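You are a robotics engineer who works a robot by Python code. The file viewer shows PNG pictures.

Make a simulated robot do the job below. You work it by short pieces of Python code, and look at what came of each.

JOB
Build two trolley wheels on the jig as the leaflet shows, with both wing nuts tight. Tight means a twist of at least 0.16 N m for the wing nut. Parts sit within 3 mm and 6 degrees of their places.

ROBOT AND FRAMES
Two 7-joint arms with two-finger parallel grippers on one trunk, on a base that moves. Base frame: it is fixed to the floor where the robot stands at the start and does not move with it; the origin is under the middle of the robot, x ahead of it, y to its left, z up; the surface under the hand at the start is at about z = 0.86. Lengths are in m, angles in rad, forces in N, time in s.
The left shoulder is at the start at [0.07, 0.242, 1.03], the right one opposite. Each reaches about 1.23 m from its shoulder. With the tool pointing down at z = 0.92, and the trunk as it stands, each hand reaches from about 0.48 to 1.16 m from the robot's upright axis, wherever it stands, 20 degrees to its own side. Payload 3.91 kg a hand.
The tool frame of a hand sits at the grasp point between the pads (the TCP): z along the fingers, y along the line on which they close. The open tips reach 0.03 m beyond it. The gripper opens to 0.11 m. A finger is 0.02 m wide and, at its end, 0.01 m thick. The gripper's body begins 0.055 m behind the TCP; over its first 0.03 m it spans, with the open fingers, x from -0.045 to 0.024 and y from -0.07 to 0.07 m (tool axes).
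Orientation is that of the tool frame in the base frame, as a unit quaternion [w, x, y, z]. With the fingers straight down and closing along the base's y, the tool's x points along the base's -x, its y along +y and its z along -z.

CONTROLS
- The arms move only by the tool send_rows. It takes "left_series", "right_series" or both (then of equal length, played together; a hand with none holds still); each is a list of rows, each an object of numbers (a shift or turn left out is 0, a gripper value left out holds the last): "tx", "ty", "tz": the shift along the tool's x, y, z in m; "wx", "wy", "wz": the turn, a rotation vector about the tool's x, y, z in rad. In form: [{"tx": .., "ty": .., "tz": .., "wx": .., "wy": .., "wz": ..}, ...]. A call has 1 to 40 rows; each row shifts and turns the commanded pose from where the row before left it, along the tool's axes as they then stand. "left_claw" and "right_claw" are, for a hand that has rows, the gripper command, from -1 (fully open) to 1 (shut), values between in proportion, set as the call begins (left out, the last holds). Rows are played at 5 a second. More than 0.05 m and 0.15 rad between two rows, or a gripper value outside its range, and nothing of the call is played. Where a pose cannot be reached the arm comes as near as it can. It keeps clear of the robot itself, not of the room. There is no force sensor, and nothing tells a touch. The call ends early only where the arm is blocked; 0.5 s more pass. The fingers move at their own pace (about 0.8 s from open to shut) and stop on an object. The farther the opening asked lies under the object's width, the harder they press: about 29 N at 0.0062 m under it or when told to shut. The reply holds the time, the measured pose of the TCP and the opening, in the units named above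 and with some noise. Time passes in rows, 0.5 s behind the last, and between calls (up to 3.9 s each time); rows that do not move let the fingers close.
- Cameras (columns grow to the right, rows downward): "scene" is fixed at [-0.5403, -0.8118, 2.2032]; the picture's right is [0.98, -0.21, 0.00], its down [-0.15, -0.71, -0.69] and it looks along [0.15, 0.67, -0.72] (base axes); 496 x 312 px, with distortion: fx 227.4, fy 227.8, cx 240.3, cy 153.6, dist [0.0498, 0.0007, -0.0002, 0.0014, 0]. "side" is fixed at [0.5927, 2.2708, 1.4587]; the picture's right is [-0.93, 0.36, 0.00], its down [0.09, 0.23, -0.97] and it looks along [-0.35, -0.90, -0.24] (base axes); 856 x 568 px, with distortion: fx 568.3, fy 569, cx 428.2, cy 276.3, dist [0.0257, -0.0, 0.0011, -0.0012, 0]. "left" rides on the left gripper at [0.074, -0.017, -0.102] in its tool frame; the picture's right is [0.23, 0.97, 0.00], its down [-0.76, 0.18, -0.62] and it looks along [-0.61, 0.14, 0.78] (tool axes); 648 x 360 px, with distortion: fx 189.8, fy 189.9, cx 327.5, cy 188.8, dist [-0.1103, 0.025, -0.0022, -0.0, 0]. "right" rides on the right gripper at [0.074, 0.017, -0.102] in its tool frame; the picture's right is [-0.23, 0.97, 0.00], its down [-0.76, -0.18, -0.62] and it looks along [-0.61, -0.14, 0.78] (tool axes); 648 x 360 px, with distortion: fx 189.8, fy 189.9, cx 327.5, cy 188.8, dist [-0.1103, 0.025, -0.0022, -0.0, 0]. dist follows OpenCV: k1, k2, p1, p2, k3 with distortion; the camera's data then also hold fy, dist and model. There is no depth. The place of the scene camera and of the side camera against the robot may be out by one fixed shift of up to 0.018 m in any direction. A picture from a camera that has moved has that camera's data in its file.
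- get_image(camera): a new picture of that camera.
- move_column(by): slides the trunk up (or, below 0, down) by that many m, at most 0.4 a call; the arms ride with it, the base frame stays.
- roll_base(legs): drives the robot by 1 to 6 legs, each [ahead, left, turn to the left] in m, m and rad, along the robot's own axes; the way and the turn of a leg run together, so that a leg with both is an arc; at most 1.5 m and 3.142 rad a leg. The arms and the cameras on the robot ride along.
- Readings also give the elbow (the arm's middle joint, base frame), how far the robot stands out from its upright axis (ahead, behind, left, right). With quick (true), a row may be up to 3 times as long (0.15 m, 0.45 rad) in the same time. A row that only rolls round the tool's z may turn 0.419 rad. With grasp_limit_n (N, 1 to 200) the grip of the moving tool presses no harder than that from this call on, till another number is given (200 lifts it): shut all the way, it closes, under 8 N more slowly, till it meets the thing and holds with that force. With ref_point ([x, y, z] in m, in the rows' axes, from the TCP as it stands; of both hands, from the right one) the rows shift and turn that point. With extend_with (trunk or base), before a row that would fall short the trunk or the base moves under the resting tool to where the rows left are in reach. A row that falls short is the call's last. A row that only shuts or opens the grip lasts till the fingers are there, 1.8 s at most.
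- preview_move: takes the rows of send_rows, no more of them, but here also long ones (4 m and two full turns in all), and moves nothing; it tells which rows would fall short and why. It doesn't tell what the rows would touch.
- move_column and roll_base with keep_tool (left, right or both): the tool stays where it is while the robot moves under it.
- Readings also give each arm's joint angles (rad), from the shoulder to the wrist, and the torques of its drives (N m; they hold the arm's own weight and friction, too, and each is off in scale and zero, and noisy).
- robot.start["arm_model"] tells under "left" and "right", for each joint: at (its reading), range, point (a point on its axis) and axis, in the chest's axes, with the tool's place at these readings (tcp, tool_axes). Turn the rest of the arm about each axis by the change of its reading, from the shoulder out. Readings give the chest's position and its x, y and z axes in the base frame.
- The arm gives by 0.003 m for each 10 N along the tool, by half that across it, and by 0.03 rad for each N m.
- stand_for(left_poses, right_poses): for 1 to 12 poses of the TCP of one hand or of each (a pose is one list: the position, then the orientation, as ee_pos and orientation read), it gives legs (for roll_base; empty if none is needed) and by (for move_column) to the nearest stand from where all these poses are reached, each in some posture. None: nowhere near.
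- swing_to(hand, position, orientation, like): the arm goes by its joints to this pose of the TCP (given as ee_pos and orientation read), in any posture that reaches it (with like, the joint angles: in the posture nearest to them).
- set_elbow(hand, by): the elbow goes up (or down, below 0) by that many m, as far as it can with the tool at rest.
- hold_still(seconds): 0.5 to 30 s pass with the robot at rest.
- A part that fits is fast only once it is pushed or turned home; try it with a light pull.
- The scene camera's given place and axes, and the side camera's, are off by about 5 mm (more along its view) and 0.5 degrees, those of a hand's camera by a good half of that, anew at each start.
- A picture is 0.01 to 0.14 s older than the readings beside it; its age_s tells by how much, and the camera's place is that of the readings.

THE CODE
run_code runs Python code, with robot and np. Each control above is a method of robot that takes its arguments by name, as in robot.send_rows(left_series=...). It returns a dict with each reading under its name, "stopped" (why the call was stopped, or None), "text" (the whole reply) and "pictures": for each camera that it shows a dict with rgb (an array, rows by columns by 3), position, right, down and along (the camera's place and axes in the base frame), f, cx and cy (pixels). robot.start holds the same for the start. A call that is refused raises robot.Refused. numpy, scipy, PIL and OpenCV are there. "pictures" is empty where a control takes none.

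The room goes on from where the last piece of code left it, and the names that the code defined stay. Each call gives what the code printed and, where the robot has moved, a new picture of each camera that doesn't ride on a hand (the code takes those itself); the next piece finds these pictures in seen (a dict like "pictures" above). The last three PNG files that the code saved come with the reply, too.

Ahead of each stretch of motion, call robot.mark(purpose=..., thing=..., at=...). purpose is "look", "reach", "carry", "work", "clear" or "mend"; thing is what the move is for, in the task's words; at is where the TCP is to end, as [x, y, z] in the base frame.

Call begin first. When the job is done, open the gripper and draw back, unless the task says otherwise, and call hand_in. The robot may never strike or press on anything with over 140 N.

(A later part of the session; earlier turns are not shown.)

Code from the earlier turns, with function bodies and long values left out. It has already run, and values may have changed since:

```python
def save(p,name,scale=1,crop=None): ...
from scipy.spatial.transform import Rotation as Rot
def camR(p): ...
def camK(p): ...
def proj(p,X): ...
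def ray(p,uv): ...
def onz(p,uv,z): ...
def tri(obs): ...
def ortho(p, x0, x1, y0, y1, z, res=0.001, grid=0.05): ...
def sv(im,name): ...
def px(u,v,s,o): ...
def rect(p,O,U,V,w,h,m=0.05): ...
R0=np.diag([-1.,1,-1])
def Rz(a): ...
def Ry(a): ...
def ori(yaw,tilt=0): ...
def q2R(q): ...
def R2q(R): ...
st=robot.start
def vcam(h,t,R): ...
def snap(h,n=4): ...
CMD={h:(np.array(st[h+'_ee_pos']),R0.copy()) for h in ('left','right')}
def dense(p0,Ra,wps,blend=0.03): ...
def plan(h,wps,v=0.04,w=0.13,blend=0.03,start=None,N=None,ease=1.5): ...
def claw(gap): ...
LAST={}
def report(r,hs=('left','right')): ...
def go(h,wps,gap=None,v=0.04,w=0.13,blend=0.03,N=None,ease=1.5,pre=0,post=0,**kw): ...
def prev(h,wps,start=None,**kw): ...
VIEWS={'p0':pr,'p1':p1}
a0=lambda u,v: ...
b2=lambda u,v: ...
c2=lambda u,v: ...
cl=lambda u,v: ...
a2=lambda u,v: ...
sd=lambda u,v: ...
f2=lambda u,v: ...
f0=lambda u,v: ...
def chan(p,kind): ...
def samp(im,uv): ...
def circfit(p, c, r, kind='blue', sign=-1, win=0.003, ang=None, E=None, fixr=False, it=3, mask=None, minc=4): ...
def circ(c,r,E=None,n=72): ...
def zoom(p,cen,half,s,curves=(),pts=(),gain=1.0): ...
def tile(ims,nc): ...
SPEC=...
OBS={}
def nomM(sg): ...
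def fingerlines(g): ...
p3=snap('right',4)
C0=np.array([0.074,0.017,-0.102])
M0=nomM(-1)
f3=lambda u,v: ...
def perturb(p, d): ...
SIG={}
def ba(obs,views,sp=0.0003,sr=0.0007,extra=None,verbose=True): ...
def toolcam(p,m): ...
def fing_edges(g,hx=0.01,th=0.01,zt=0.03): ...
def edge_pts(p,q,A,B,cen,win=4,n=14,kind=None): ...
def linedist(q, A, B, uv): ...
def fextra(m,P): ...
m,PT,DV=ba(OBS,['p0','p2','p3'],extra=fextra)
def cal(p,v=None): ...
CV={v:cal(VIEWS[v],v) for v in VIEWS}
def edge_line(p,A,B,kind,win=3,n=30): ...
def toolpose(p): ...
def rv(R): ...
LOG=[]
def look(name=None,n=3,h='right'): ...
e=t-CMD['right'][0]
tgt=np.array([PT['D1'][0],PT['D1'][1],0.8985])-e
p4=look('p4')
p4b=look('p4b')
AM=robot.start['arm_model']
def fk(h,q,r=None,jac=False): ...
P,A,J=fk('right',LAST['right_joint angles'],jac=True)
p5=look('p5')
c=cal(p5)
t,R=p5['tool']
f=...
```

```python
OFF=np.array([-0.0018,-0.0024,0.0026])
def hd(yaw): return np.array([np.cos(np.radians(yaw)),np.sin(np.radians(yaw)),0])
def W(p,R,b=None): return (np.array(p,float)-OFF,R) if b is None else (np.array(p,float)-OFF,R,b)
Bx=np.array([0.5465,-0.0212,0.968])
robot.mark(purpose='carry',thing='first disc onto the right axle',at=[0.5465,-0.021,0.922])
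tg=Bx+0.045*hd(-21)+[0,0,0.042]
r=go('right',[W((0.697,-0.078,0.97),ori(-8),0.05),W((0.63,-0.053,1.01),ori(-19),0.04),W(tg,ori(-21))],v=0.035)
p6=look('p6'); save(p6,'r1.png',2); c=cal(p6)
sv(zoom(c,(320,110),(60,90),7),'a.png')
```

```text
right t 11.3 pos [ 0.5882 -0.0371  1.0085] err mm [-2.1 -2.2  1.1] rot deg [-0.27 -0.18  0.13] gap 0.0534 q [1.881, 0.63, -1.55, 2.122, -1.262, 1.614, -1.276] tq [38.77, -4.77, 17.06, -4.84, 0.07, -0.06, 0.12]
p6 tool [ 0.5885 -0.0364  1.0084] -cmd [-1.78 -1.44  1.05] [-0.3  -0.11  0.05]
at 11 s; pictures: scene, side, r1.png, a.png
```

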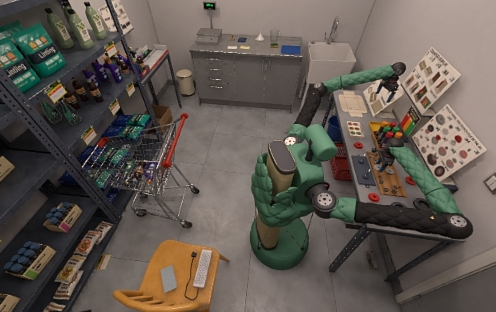

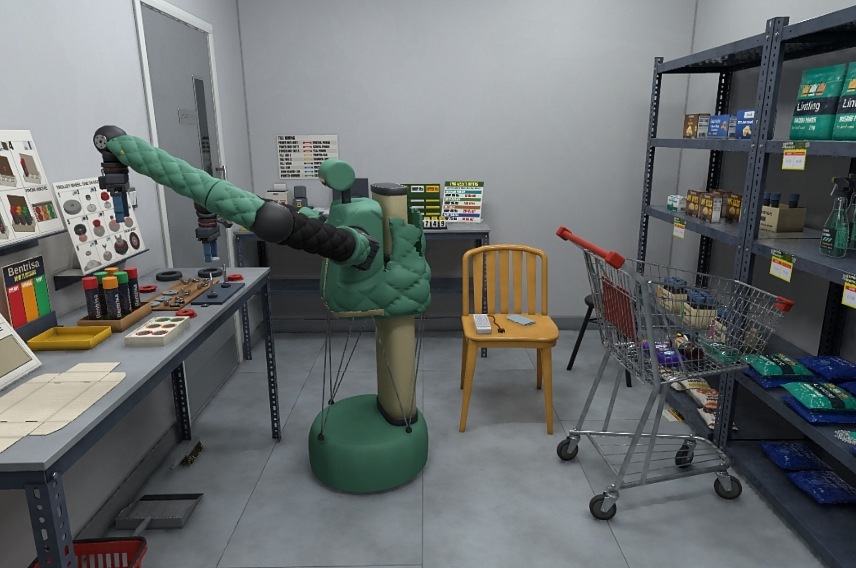

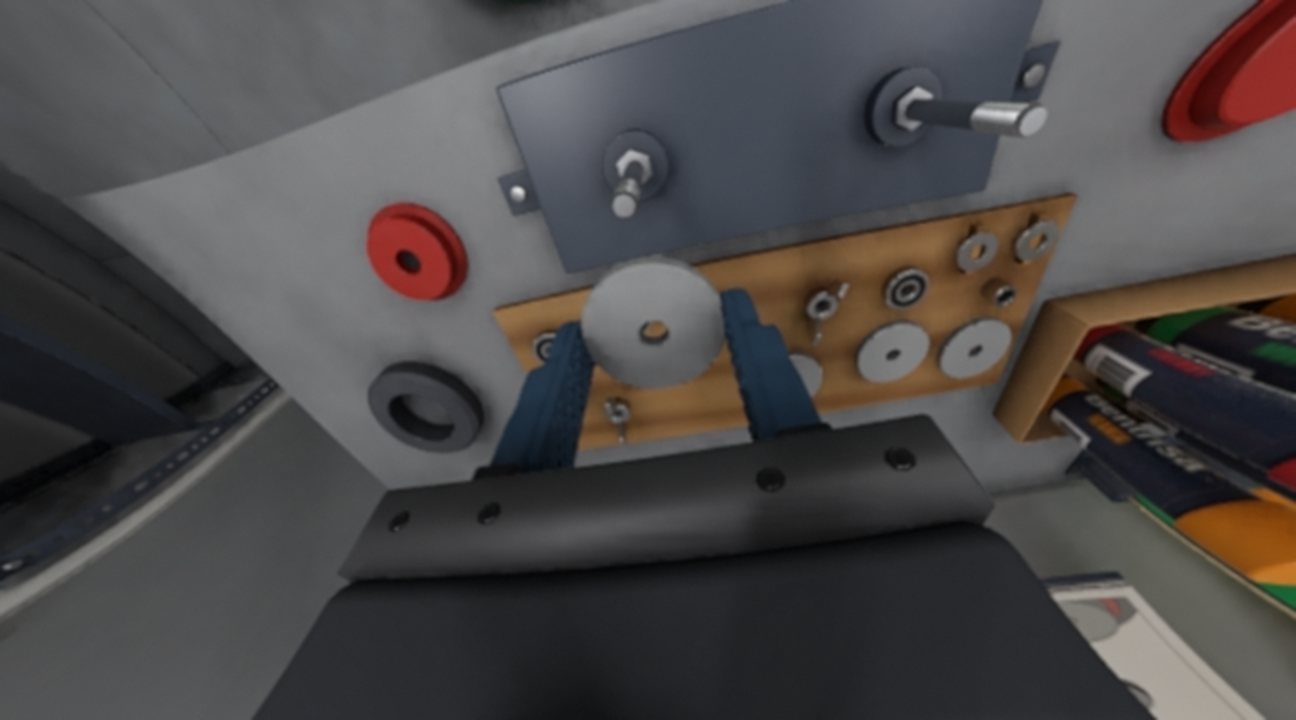

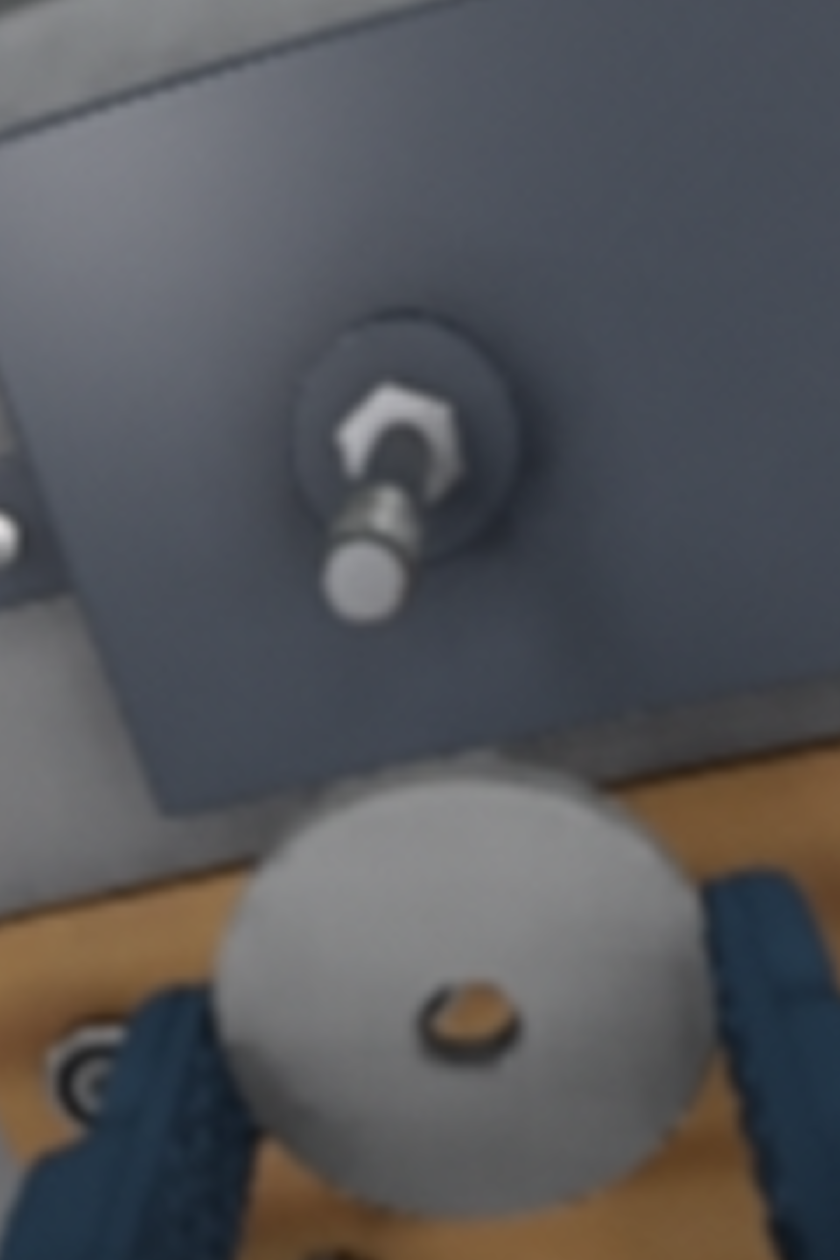

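```python
def addobs(v,keys,show=False,z=None):
    c=cal(VIEWS[v]); ims=[]
    for k in keys:
        r0,kind,sg,win={**SPEC,'t':(0.004,'gray',-1,0.002)}[k[0]]
        f=circfit(c,PT[k],r0,kind,sg,win)
        if f is None: print(k,'none'); continue
        print(v,k,np.round((f['c']-PT[k])*1e3,2),round(f['r']*2e3,2),round(f['mad']*1e3,2),f['n']); OBS[(v,k)]=f['uv']
        ims.append(zoom(c,f['uv'],20,6,[proj(c,circ(f['c'],f['r']))]))
    return ims
PT['tipA']=np.array([0.5961,0.1099,0.968]); PT['tipB']=Bx.copy()
ims=addobs('p6',['tipA','tipB','B4','D3','D4','W1','W2','S2'])
SIG.update(tipA=0.15,tipB=0.12)
VL=['p0','p2','p3','p6']
m,PT2,DV=ba(OBS,VL,extra=fextra); PT.update(PT2)
CV={v:cal(VIEWS[v],v) for v in VIEWS}
for v in('p2','p6'):
    for k in 'AB':
        c=CV[v]; X=PT['tip'+k]
        ims.append(zoom(c,proj(c,[X[0],X[1],0.885]),20,6,[proj(c,circ([X[0],X[1],z],rr_)) for z,rr_ in((0.888,0.0098),(0.884,0.018))]))
sv(tile(ims,6),'a.png')
```

```text
p6 tipA [-0.21 -2.35  0.  ] 7.71 0.04 72
p6 tipB [ 0.58 -0.66  0.  ] 7.75 0.08 72
p6 B4 [ 0.4  -1.35  0.  ] 20.25 0.05 72
p6 D3 [ 0.18 -0.97  0.  ] 56.08 0.31 72
p6 D4 [-0.02 -0.9   0.  ] 55.93 0.36 72
p6 W1 [-0.36 -1.    0.  ] 26.02 0.29 72
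p6 W2 [-0.55 -1.46  0.  ] 26.16 0.42 70
p6 S2 [-0.36 -1.3   0.  ] 17.11 0.46 70
p0 dv [-0.13 -0.32  0.01  0.62 -0.31 -0.87] {'B1': (0.1, -0.0), 'B2': (-0.0, -0.0), 'B3': (0.0, 0.1), 'B4': (-0.0, -0.1), 'D1': (-0.0, 0.0), 'D2': (-0.1, -0.1), 'D3': (-0.0, -0.0), 'D4': (-0.1, 0.0), 'S1': (-0.1, -0.0), 'S2': (-0.2, -0.2), 'W1': (-0.0, -0.0), 'W2': (-0.1, -0.2)}
p2 dv [ 0.23  0.54 -0.04 -0.72  0.09 -0.03] {'B1': (-0.1, -0.0), 'B2': (-0.1, 0.1), 'B3': (0.1, -0.0), 'D1': (0.0, 0.1), 'D2': (0.1, 0.0), 'S1': (0.2, 0.1), 'S2': (-0.1, -0.1), 'W1': (0.1, 0.0), 'W2': (-0.1, -0.0), 'tipA': (-0.0, -0.1), 'tipB': (0.1, 0.1)}
p3 dv [-0.11 -0.05  0.44 -0.11 -0.03 -0.06] {'B1': (0.0, 0.0), 'B2': (0.0, -0.0), 'B3': (-0.1, -0.0), 'B4': (-0.0, 0.0), 'D1': (0.0, -0.0), 'D3': (0.0, 0.0), 'D4': (0.1, 0.0), 'S1': (-0.0, -0.0), 'S2': (-0.0, 0.1), 'W1': (-0.1, -0.1), 'W2': (-0.1, -0.0)}
p6 dv [ 0.03 -0.1  -0.53  0.23  0.35  0.32] {'B4': (0.0, -0.0), 'D3': (-0.0, -0.0), 'D4': (-0.0, -0.0), 'S2': (0.2, 0.0), 'W1': (0.1, 0.1), 'W2': (0.3, 0.1), 'tipA': (0.0, 0.0), 'tipB': (-0.0, -0.0)}
cost 16.121960931367806 mount [ 0.6  -2.4   1.8   1.51  2.14 -9.91] +- [0.34 0.35 0.42 2.08 2.08 1.93] tool [0.6  0.76 2.9 ] +- [0.35 0.33 0.43]
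B1 [ 0.6147 -0.148   0.8755] [0.5 0.5 0.7]
B2 [ 0.6574 -0.1704  0.8753] [0.6 0.5 0.7]
B3 [ 0.625  -0.0811  0.8756] [0.5 0.4 0.8]
B4 [0.7093 0.0907 0.8767] [0.6 0.5 1. ]
D1 [ 0.6968 -0.0769  0.8735] [0.6 0.4 1.1]
D2 [ 0.7427 -0.011   0.8737] [0.8 0.5 1.2]
D3 [0.7614 0.0705 0.8742] [0.8 0.6 1.2]
D4 [0.7961 0.1306 0.8744] [1.  0.8 1.2]
S1 [ 0.6434 -0.0407  0.8823] [0.5 0.4 1.1]
S2 [0.7475 0.1507 0.8821] [1.1 1.1 1.5]
W1 [0.7052 0.1378 0.878 ] [0.7 0.6 1.1]
W2 [0.7188 0.1747 0.8779] [0.8 0.8 1.2]
tipA [0.598  0.1113 0.9635] [0.7 0.6 1.2]
tipB [ 0.5472 -0.0222  0.9653] [0.6 0.8 3. ]
at 11 s; pictures: a.png
```

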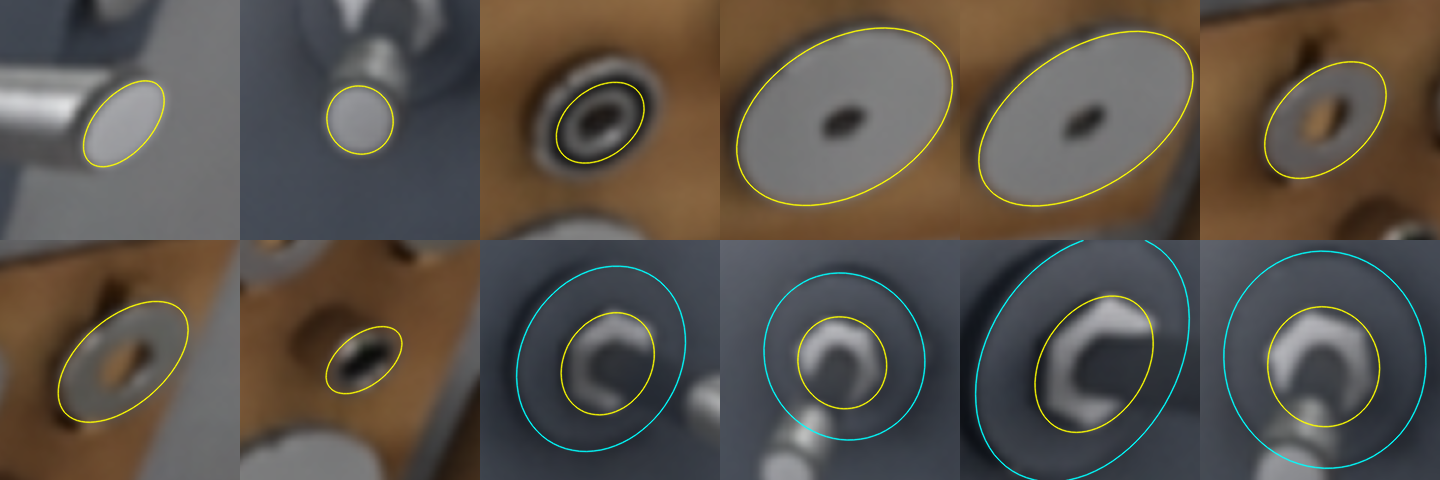

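```python
def inhand(p,zt,r0,kind,sg,win=0.002,ang=None,xy=(0,0),E=None,fixr=False):
    q=toolcam(p,m); q['rgb']=p['rgb']
    f=circfit(q,[xy[0],xy[1],zt],r0,kind,sg,win,ang=ang,E=E,fixr=fixr); return f
for p in(p5,p6):
    f=inhand(p,0.0249,0.028,'blue',-1,0.002,ang=np.r_[-60:61:5,120:241:5]); print('disc',np.round(f['c']*1e3,2),f['r'],f['mad'])
    f=inhand(p,0.0249,0.0054,'blue',1); print('hole',np.round(f['c']*1e3,2),f['r'],f['mad'])
ZT=0.964
for v in('p2','p6'):
    for k in('tipA','tipB'): print(v,k,np.round(onz(CV[v],OBS[(v,k)],ZT),4),np.round(onz(cal(VIEWS[v]),OBS[(v,k)],ZT),4))
AX={'A':np.array([0.5978,0.1111,ZT]),'B':np.array([0.5473,-0.0224,ZT])}
hole=np.array([0.00015,-0.0003,0.0319])
Rg=ori(-21); tg=AX['B']+[0,0,0.003]-Rg@hole; print(tg)
OFF=np.array([-0.0018,-0.002,0.002])
r=go('right',[W(tg+[0.008,-0.003,0.006],Rg,0.01),W(tg,Rg)],v=0.02)
def check(p,ax,hole,s=10,half=28,rr_=0.0054,th=0.007):
    t,R=p['tool']; c=cal(p); h=t+R@hole; print('hole - axle mm',np.round((h-AX[ax])*1e3,2))
    E=np.array([R[:,0],R[:,1]])
    return zoom(c,proj(c,h),half,s,[proj(c,circ(AX[ax],0.004)),proj(c,circ(h,rr_,E)),proj(c,circ(h-R[:,2]*th,rr_,E))])
p7=look('p7'); sv(tile([check(p7,'B',hole,16,20),zoom(p7,proj(cal(p7),p7['tool'][0]+p7['tool'][1]@hole),20,16)],2),'a.png')
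addobs('p7',['tipA','B4','W1','W2']);
```

```text
disc [ 0.17 -0.38 24.9 ] 0.027810599419987734 0.00011789775971598679
hole [ 0.13 -0.31 24.9 ] 0.005358115744350156 0.00012071491635237382
disc [ 0.2  -0.19 24.9 ] 0.02777001573335253 0.00021809364343623218
hole [ 0.19 -0.15 24.9 ] 0.005469027565749687 0.00011599681255212773
p2 tipA [0.5978 0.1111 0.964 ] [0.5971 0.1111 0.964 ]
p2 tipB [ 0.5473 -0.0227  0.964 ] [ 0.5467 -0.0224  0.964 ]
p6 tipA [0.5977 0.111  0.964 ] [0.5978 0.1104 0.964 ]
p6 tipB [ 0.5474 -0.0225  0.964 ] [ 0.5477 -0.0227  0.964 ]
[ 0.54754755 -0.02217368  0.9989    ]
right t 12.5 pos [ 0.5466 -0.0204  0.9967] err mm [-2.7 -0.2 -0.2] rot deg [-0.25 -0.07  0.13] gap 0.0534 q [1.892, 0.611, -1.55, 2.196, -1.25, 1.585, -1.187] tq [37.5, -3.64, 16.13, -4.52, -0.07, -0.2, 0.16]
p7 tool [ 0.547  -0.0222  0.9996] -cmd [-2.31 -2.07  2.68] [-0.28 -0.06  0.04]
hole - axle mm [-0.48 -0.23  3.68]
p7 tipA [-0.37  0.08  0.  ] 8.15 0.12 72
p7 B4 [-0.19 -0.34  0.  ] 20.09 0.1 72
p7 W1 [-0.53 -0.36  0.  ] 26.64 0.4 72
p7 W2 [-2.13 -1.36  0.  ] 22.68 0.33 65
at 12 s; pictures: scene, side, a.png
```

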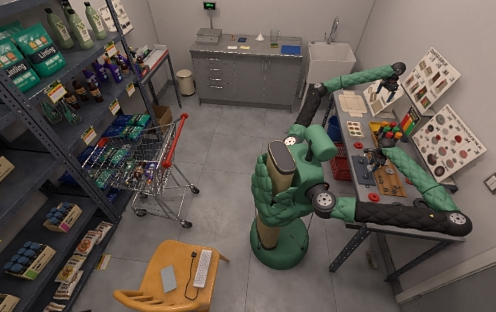

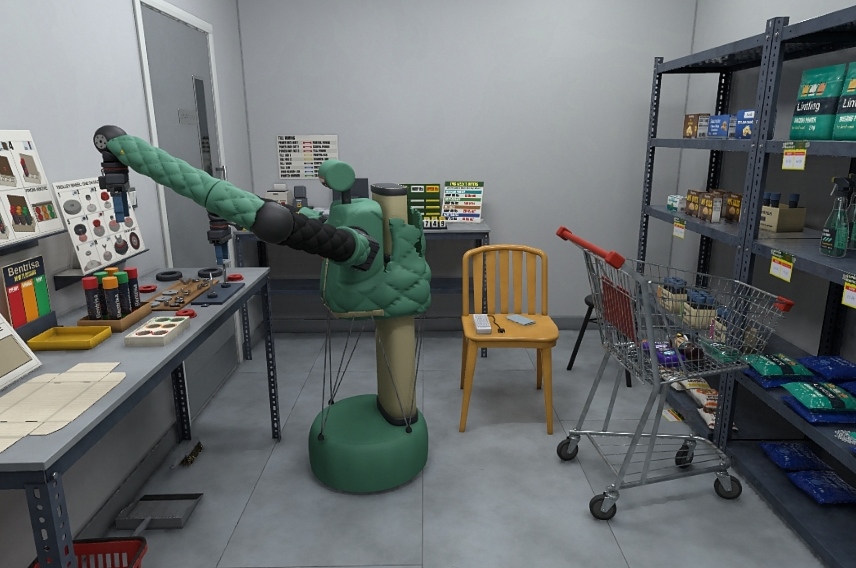

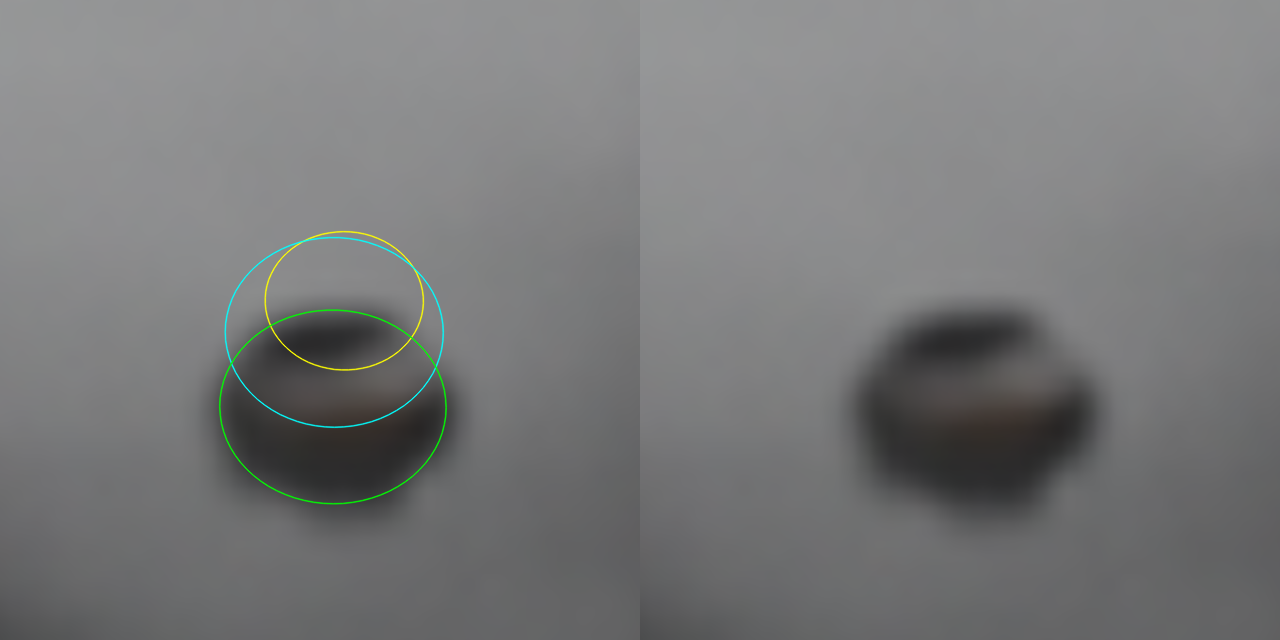

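```python
p=look('p7b')
t,R=p['tool']; e=t+R@hole-AX['B']; e[2]=0
r=go('right',[(CMD['right'][0]-e*0.6+[0,0,-0.016],Rg)],v=0.006)
p8=look('p8'); sv(tile([check(p8,'B',hole,16,20),zoom(p8,proj(cal(p8),p8['tool'][0]+p8['tool'][1]@hole),53,6)],2),'a.png')
f=inhand(p8,0.0249,0.028,'blue',-1,0.002,ang=np.r_[-60:61:5,120:241:5]); print('disc',np.round(f['c']*1e3,2),f['r'],f['mad'])
```

```text
p7b tool [ 0.547  -0.0222  0.9996] -cmd [-2.31 -2.07  2.68] [-0.28 -0.06  0.04]
right t 13.7 pos [ 0.548  -0.022   0.9821] err mm [-1.6 -2.   1.2] rot deg [-0.25 -0.07  0.02] gap 0.0534 q [1.869, 0.613, -1.562, 2.204, -1.276, 1.574, -1.183] tq [37.37, -3.3, 15.75, -4.67, -0.49, -0.03, 0.12]
p8 tool [ 0.5471 -0.022   0.9812] -cmd [-2.5  -1.99  0.29] [-0.22 -0.02  0.14]
hole - axle mm [ -0.4    0.02 -14.71]
disc [ 0.15 -0.19 24.9 ] 0.02780636121959258 0.00021190346922203562
at 14 s; pictures: scene, side, a.png
```

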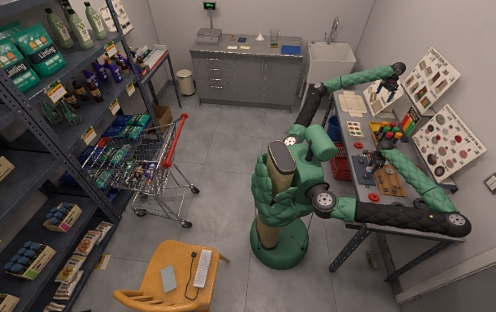

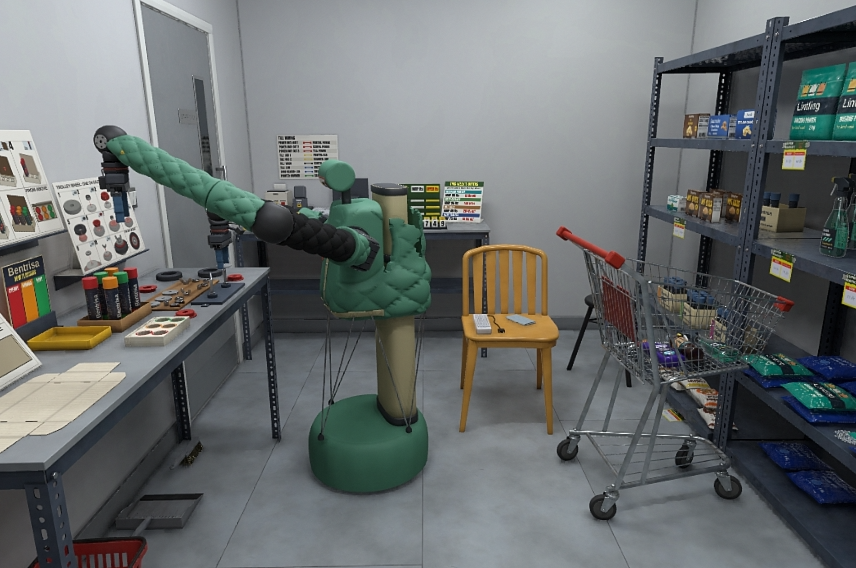

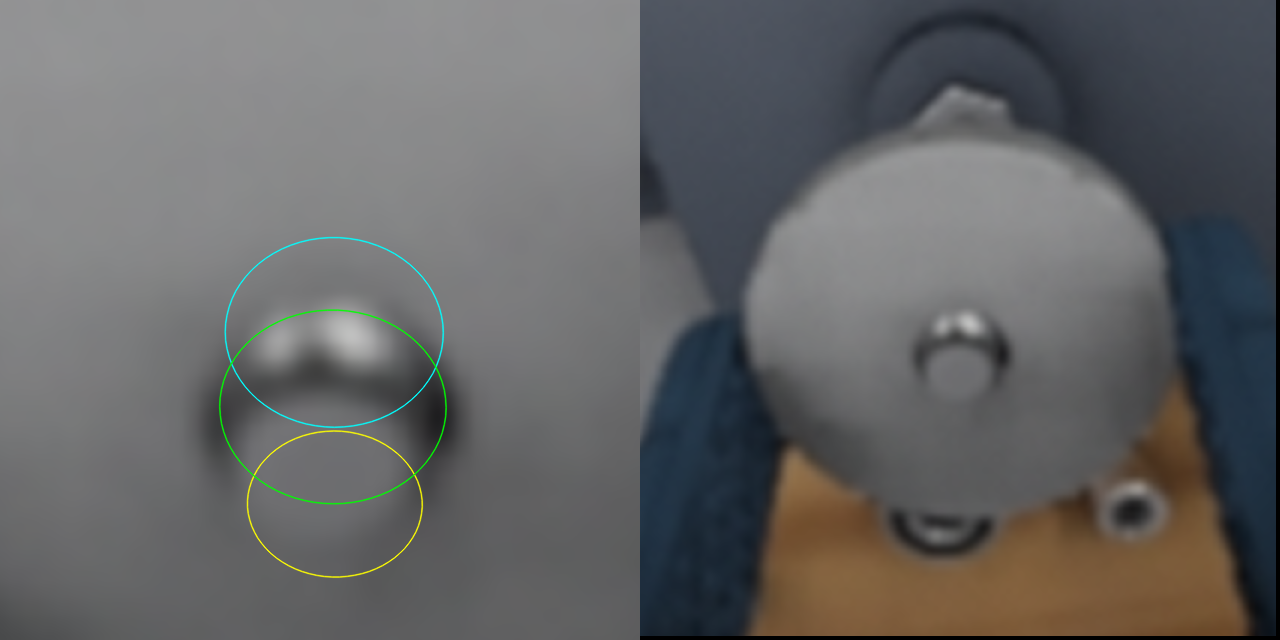

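```python
PT['tipA']=AX['A'].copy(); PT['tipB']=AX['B'].copy()
ims=addobs('p8',['tipA','B4','W1','S1'])+addobs('p7',['tipA','B4','W1'])+addobs('p4',['B2','D3','D4','B4','S2'])+addobs('p5',['B2','D3','D4','B4','S2'])
sv(tile(ims,6),'a.png'); save(p8,'b.png',2)
```

```text
p8 tipA [-2.65 -0.63  0.  ] 7.84 0.12 72
p8 B4 [-2.2   0.14  0.  ] 20.03 0.06 72
p8 W1 [-3.18 -0.21  0.  ] 27.12 0.43 72
p8 S1 [-2.11  0.62  0.  ] 16.76 0.23 72
p7 tipA [-0.6  -0.01  0.  ] 8.12 0.12 72
p7 B4 [-0.19 -0.34  0.  ] 20.09 0.1 72
p7 W1 [-0.53 -0.36  0.  ] 26.64 0.4 72
p4 B2 [ 0.26 -0.49  0.  ] 20.61 0.15 72
p4 D3 [ 0.08 -0.96  0.  ] 56.13 0.33 72
p4 D4 [-0.11 -0.97  0.  ] 57.06 0.4 72
p4 B4 [-0.68 -0.71  0.  ] 20.5 0.26 67
p4 S2 [-3.48  4.61  0.  ] 27.32 0.07 15
p5 B2 [0.8  0.17 0.  ] 20.3 0.15 72
p5 D3 [-0.23 -1.47  0.  ] 55.91 0.25 72
p5 D4 [-0.59 -1.38  0.  ] 56.74 0.43 72
p5 B4 [-0.54 -1.14  0.  ] 20.49 0.28 69
p5 S2 [-0.98 -1.01  0.  ] 16.49 0.2 26
at 14 s; pictures: a.png, b.png
```

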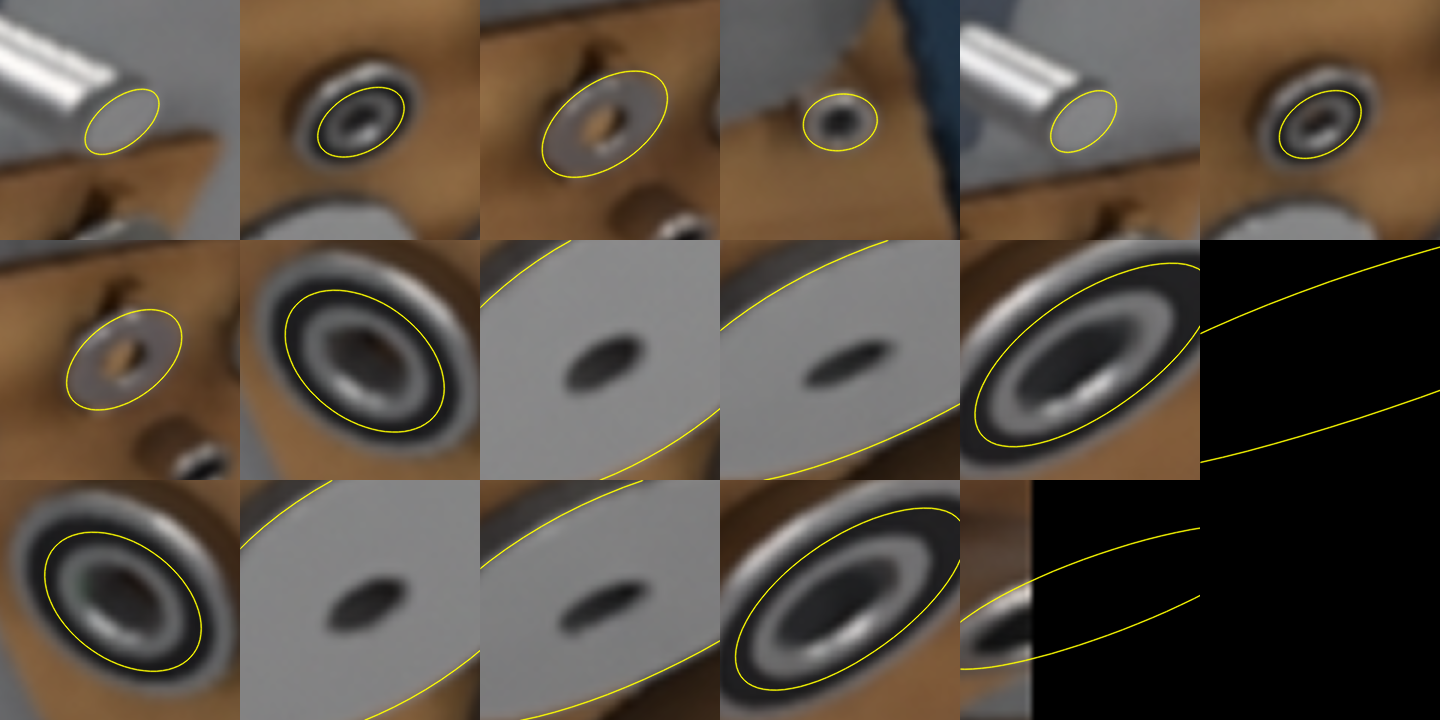

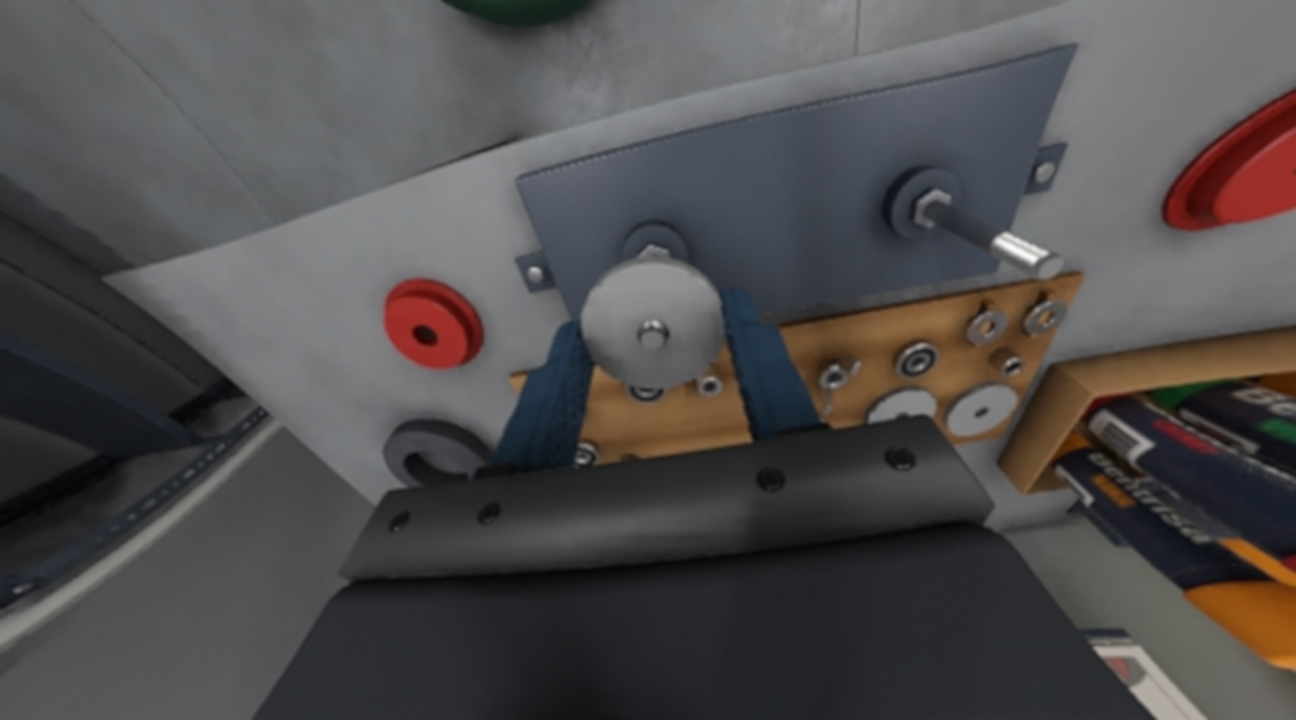

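```python
for k in [('p4','S2'),('p5','S2'),('p7','W2')]: OBS.pop(k,None)
c=cal(p4); OBS[('p4','D1')]=circfit(c,PT['D1'],0.028,'blue',-1,0.003)['uv']
c=cal(p8); f=circfit(c,onz(c,f3(653,336),ZT),0.004,'gray',-1,0.0012,ang=np.arange(100,261,5),fixr=True); 
for v,cm in(('p0',(np.array(st['right_ee_pos']),R0)),('p2',(np.array((0.58,0,1.05)),ori(-21))),('p3',(np.array((0.698,-0.075,0.955)),ori(-5)))):
    VIEWS[v]['cmd']=cm; VIEWS[v]['tool']=toolpose(VIEWS[v])
VL=['p0','p2','p3','p4','p5','p6','p7','p8']
m,PT2,DV=ba(OBS,VL,sp=0.0008,sr=0.001,extra=fextra)
for v in VL:
    t,R=toolpose(perturb(VIEWS[v],DV[v])); cm=VIEWS[v]['cmd']; t0,R_=VIEWS[v]['tool']
    print(v,'fit-cmd',np.round((t-cm[0])*1e3,2),rv(R@cm[1].T),' given-cmd',np.round((t0-cm[0])*1e3,2),rv(R_@cm[1].T))
```

```text
p0 dv [-0.84 -0.85 -0.02  0.43 -0.08 -1.43] {'B1': (0.0, -0.0), 'B2': (-0.0, 0.0), 'B3': (-0.0, 0.1), 'B4': (0.0, -0.2), 'D1': (0.0, 0.0), 'D2': (-0.0, -0.0), 'D3': (-0.1, 0.2), 'D4': (-0.1, 0.2), 'S1': (-0.1, -0.1), 'S2': (-0.1, -0.2), 'W1': (-0.0, -0.0), 'W2': (0.0, -0.2)}
p2 dv [ 0.48  0.43 -0.33 -0.79  0.09 -0.7 ] {'B1': (-0.1, -0.0), 'B2': (0.0, 0.1), 'B3': (0.1, 0.0), 'D1': (-0.1, 0.2), 'D2': (0.0, 0.0), 'S1': (0.1, 0.0), 'S2': (-0.2, -0.1), 'W1': (-0.1, -0.1), 'W2': (-0.2, -0.0), 'tipA': (0.0, -0.1), 'tipB': (0.0, 0.0)}
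p3 dv [-0.47 -0.07  0.86 -0.21  0.43 -0.89] {'B1': (0.0, 0.0), 'B2': (0.1, 0.0), 'B3': (-0.0, -0.0), 'B4': (0.1, -0.2), 'D1': (-0.1, 0.1), 'D3': (-0.2, 0.4), 'D4': (-0.1, 0.3), 'S1': (-0.1, -0.0), 'S2': (-0.0, 0.2), 'W1': (-0.1, -0.1), 'W2': (-0.1, 0.1)}
p4 dv [ 0.23 -0.05  0.24  0.08 -0.27  0.71] {'B2': (-0.0, -0.0), 'B4': (-0.0, 0.1), 'D1': (0.1, -0.1), 'D3': (0.0, -0.2), 'D4': (0.2, -0.2)}
p5 dv [-0.12 -0.09 -0.5   0.15 -0.56  1.34] {'B2': (-0.0, -0.1), 'B4': (-0.0, 0.1), 'D3': (0.2, -0.1), 'D4': (-0.0, -0.1)}
p6 dv [-0.01 -0.27 -0.58  0.38  0.15  0.12] {'B4': (-0.0, -0.1), 'D3': (-0.1, 0.1), 'D4': (-0.1, 0.1), 'S2': (0.2, -0.1), 'W1': (0.1, -0.1), 'W2': (0.3, 0.0), 'tipA': (0.0, 0.0), 'tipB': (-0.0, -0.0)}
p7 dv [ 0.36 -0.32  0.41  0.24  0.62 -0.19] {'B4': (0.0, -0.0), 'W1': (0.2, -0.0), 'tipA': (-0.1, 0.0)}
p8 dv [ 0.34  1.03 -0.22 -0.29 -0.3   0.36] {'B4': (-0.1, -0.0), 'S1': (0.2, 0.0), 'W1': (0.1, 0.3), 'tipA': (0.0, -0.0)}
cost 24.410916987305136 mount [ 0.8  -2.54  1.87  0.87  0.76 -6.88] +- [0.4  0.38 0.39 2.33 2.46 2.14] tool [0.62 0.97 3.04] +- [0.35 0.39 0.43]
B1 [ 0.6147 -0.1482  0.8749] [0.5 0.5 0.9]
B2 [ 0.6575 -0.1707  0.8748] [0.6 0.6 0.8]
B3 [ 0.6252 -0.0813  0.8749] [0.5 0.4 0.9]
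B4 [0.7097 0.0905 0.8763] [0.7 0.6 0.9]
D1 [ 0.697  -0.0772  0.8732] [0.7 0.5 1.1]
D2 [ 0.7433 -0.0112  0.8732] [0.9 0.6 1.2]
D3 [0.7627 0.0701 0.8734] [0.9 0.7 1.1]
D4 [0.7975 0.1303 0.8739] [1.  0.9 1.1]
S1 [ 0.6437 -0.0409  0.8814] [0.5 0.4 0.9]
S2 [0.7486 0.1508 0.8814] [1.2 1.2 1.5]
W1 [0.7062 0.1381 0.877 ] [0.8 0.7 1. ]
W2 [0.7199 0.1749 0.8771] [0.9 1.  1.2]
tipA [0.5989 0.1121 0.9623] [0.7 0.6 0.9]
tipB [ 0.5473 -0.0222  0.9639] [0.7 1.1 3.5]
p0 fit-cmd [-0.24 -1.09  0.79] [-0.08  0.09 -0.06]  given-cmd [ 0.66 -0.42  1.34] [-0.04  0.06 -0.12]
p2 fit-cmd [-1.74 -2.16  2.54] [-0.19  0.4   0.13]  given-cmd [-2.19 -2.45  1.95] [-0.15  0.42  0.1 ]
p3 fit-cmd [-1.56  0.85  1.73] [-0.37  0.09 -0.09]  given-cmd [-1.9   1.4   2.42] [-0.35  0.1  -0.15]
p4 fit-cmd [-2.02 -2.28  2.58] [-0.06  0.03 -0.16]  given-cmd [-2.18 -2.44  2.81] [-0.07  0.03 -0.12]
p5 fit-cmd [-1.99 -2.43  3.15] [ 0.02  0.07 -0.24]  given-cmd [-1.55 -2.37  2.84] [-0.    0.07 -0.16]
p6 fit-cmd [-2.28 -1.08  1.3 ] [-0.28 -0.1   0.05]  given-cmd [-1.78 -1.44  1.05] [-0.3  -0.11  0.05]
p7 fit-cmd [-2.09 -1.7   2.14] [-0.26 -0.06  0.07]  given-cmd [-2.31 -2.07  2.68] [-0.28 -0.06  0.04]
p8 fit-cmd [-1.75 -2.12  1.13] [-0.23 -0.03  0.11]  given-cmd [-2.5  -1.99  0.29] [-0.22 -0.02  0.14]
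at 14 s; pictures: none, as the robot has not moved
```

```python
PT.update(PT2)
r=go('right',[(CMD['right'][0]+[0,0,-0.0625],Rg)],v=0.018)
p9=look('p9'); save(p9,'b.png',2)
f=inhand(p9,0.0249,0.028,'blue',-1,0.002,ang=np.r_[-60:61:5,120:241:5]); print('disc',np.round(f['c']*1e3,2),f['r'],f['mad'])
sv(zoom(p9,(327,175),(80,70),8),'a.png')
```

```text
right t 15.1 pos [ 0.5473 -0.0212  0.9209] err mm [-2.3 -1.2  2.5] rot deg [-0.15 -0.2   0.02] gap 0.0534 q [1.801, 0.611, -1.62, 2.236, -1.384, 1.524, -1.161] tq [35.55, -3.54, 14.42, -2.27, 0.19, -0.14, 0.07]
p9 tool [ 0.547  -0.0217  0.9214] -cmd [-2.64 -1.71  3.03] [-0.2  -0.17  0.01]
disc [ 0.05 -0.25 24.9 ] 0.027960870610175135 0.00015055822655654638
at 15 s; pictures: scene, side, b.png, a.png
```

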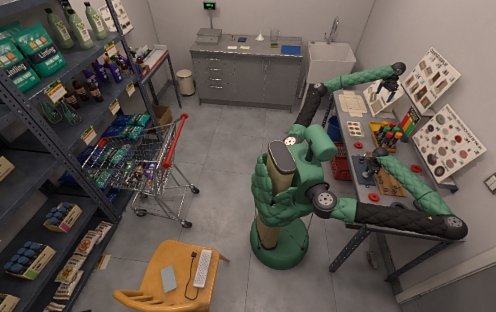

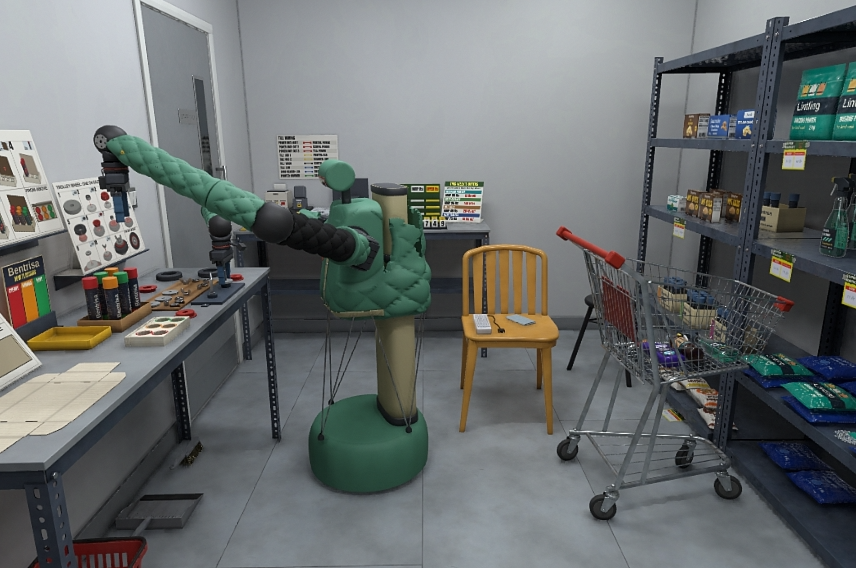

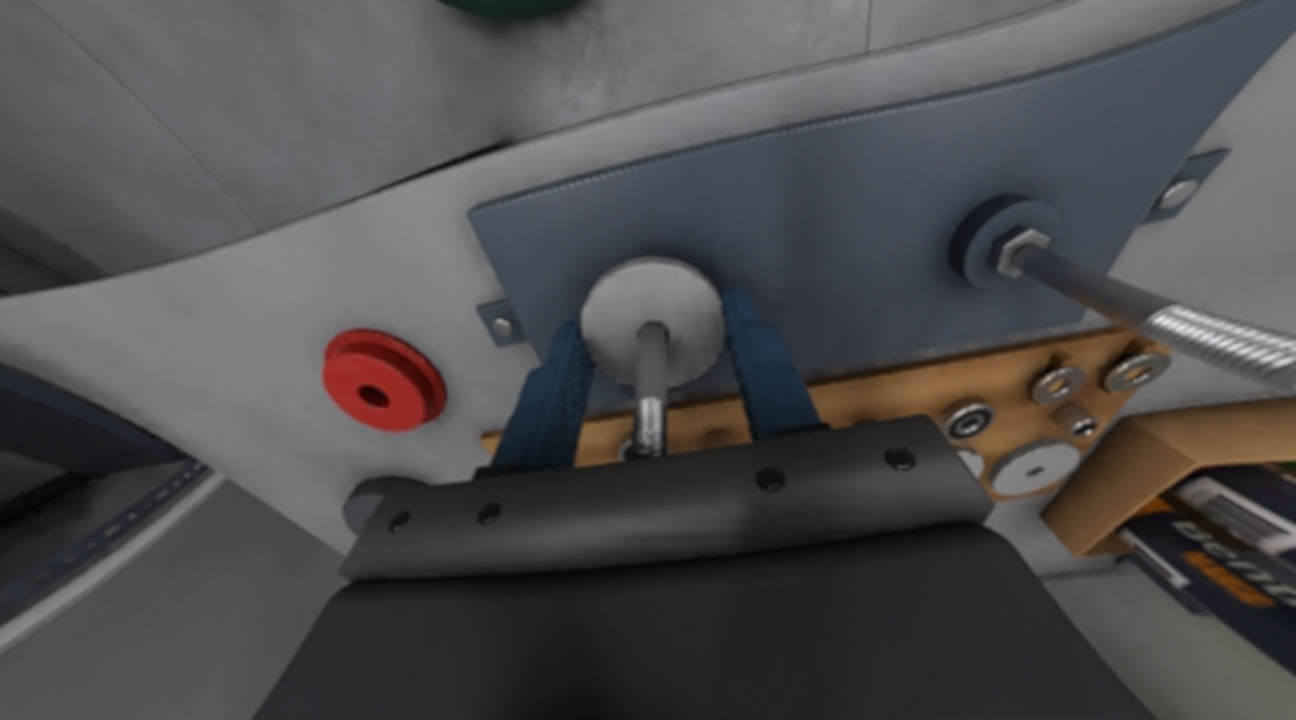

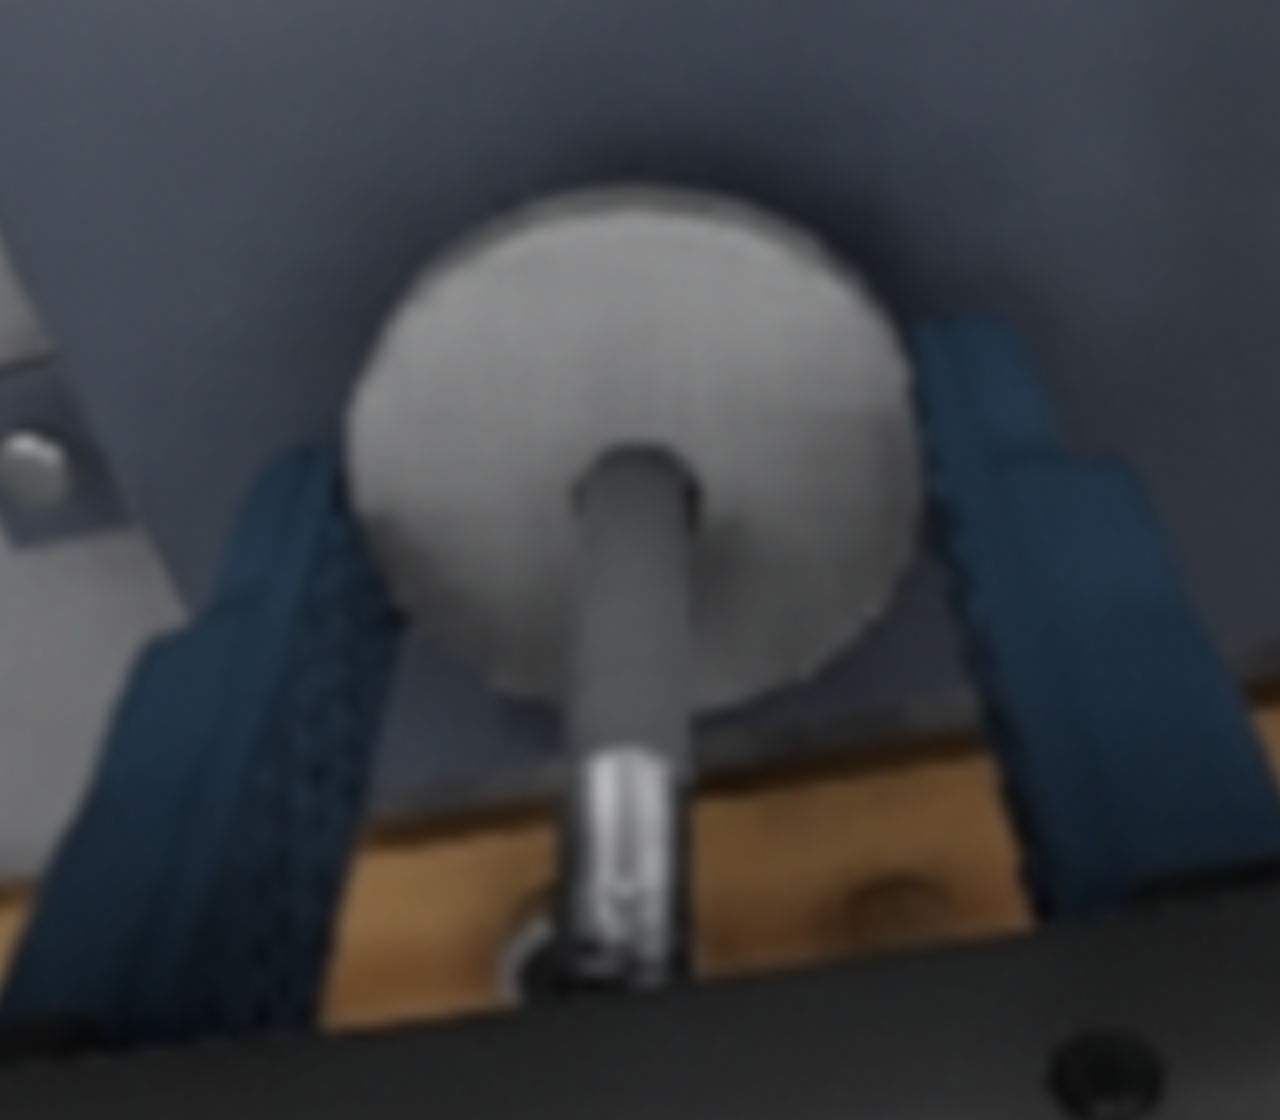

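```python
OFF=np.array([-0.002,-0.0016,0.0022])
ZTRAY=0.8662
def here(): return CMD['right'][0]+OFF
def release(gap,up,thing,dz=0.0):
    p=here(); robot.mark(purpose='clear',thing=thing,at=[float(p[0]),float(p[1]),float(p[2])])
    return go('right',[(CMD['right'][0]+[0,0,dz],CMD['right'][1])],gap=gap)
release(0.070,0,'first disc',-0.001)
D=PT['D2']; tg=np.array([D[0],D[1],ZTRAY+0.0315])
robot.mark(purpose='reach',thing='second disc (step 1)',at=tg.tolist())
p=here()
r=go('right',[W((p[0],p[1],1.0),Rg,0.04),W((tg[0],tg[1],0.975),Rg,0.05),W(tg,Rg)],v=0.038,ease=2)
p10=look('p10'); save(p10,'b.png',2)
c=cal(p10); t,R=p10['tool']; f=circfit(c,D,0.028,'blue',-1,0.004); print(f['c'],f['r'],np.round(R.T@(f['c']-t)*1e3,2))
```

```text
right t 15.7 pos [ 0.5485 -0.0218  0.9173] err mm [-1.1 -1.8 -0.1] rot deg [-0.38 -0.16  0.02] gap 0.0702 q [1.798, 0.611, -1.621, 2.236, -1.388, 1.524, -1.161] tq [38.84, -3.41, 16.58, -1.84, 0.04, 0.0, 0.23]
right t 18.4 pos [ 0.7454 -0.0107  0.8984] err mm [ 0.1 -1.1  2.9] rot deg [-0.11  0.02  0.15] gap 0.07 q [1.737, 0.52, -1.66, 1.801, -1.442, 1.527, -1.504] tq [42.53, -2.62, 15.73, -1.18, 0.2, 0.16, 0.04]
p10 tool [ 0.7434 -0.011   0.8996] -cmd [-1.86 -1.38  4.08] [0.08 0.15 0.03]
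[ 0.74339838 -0.01243877  0.87315573] 0.02808951913122374 [-0.54 -1.35 26.42]
at 18 s; pictures: scene, side, b.png
```

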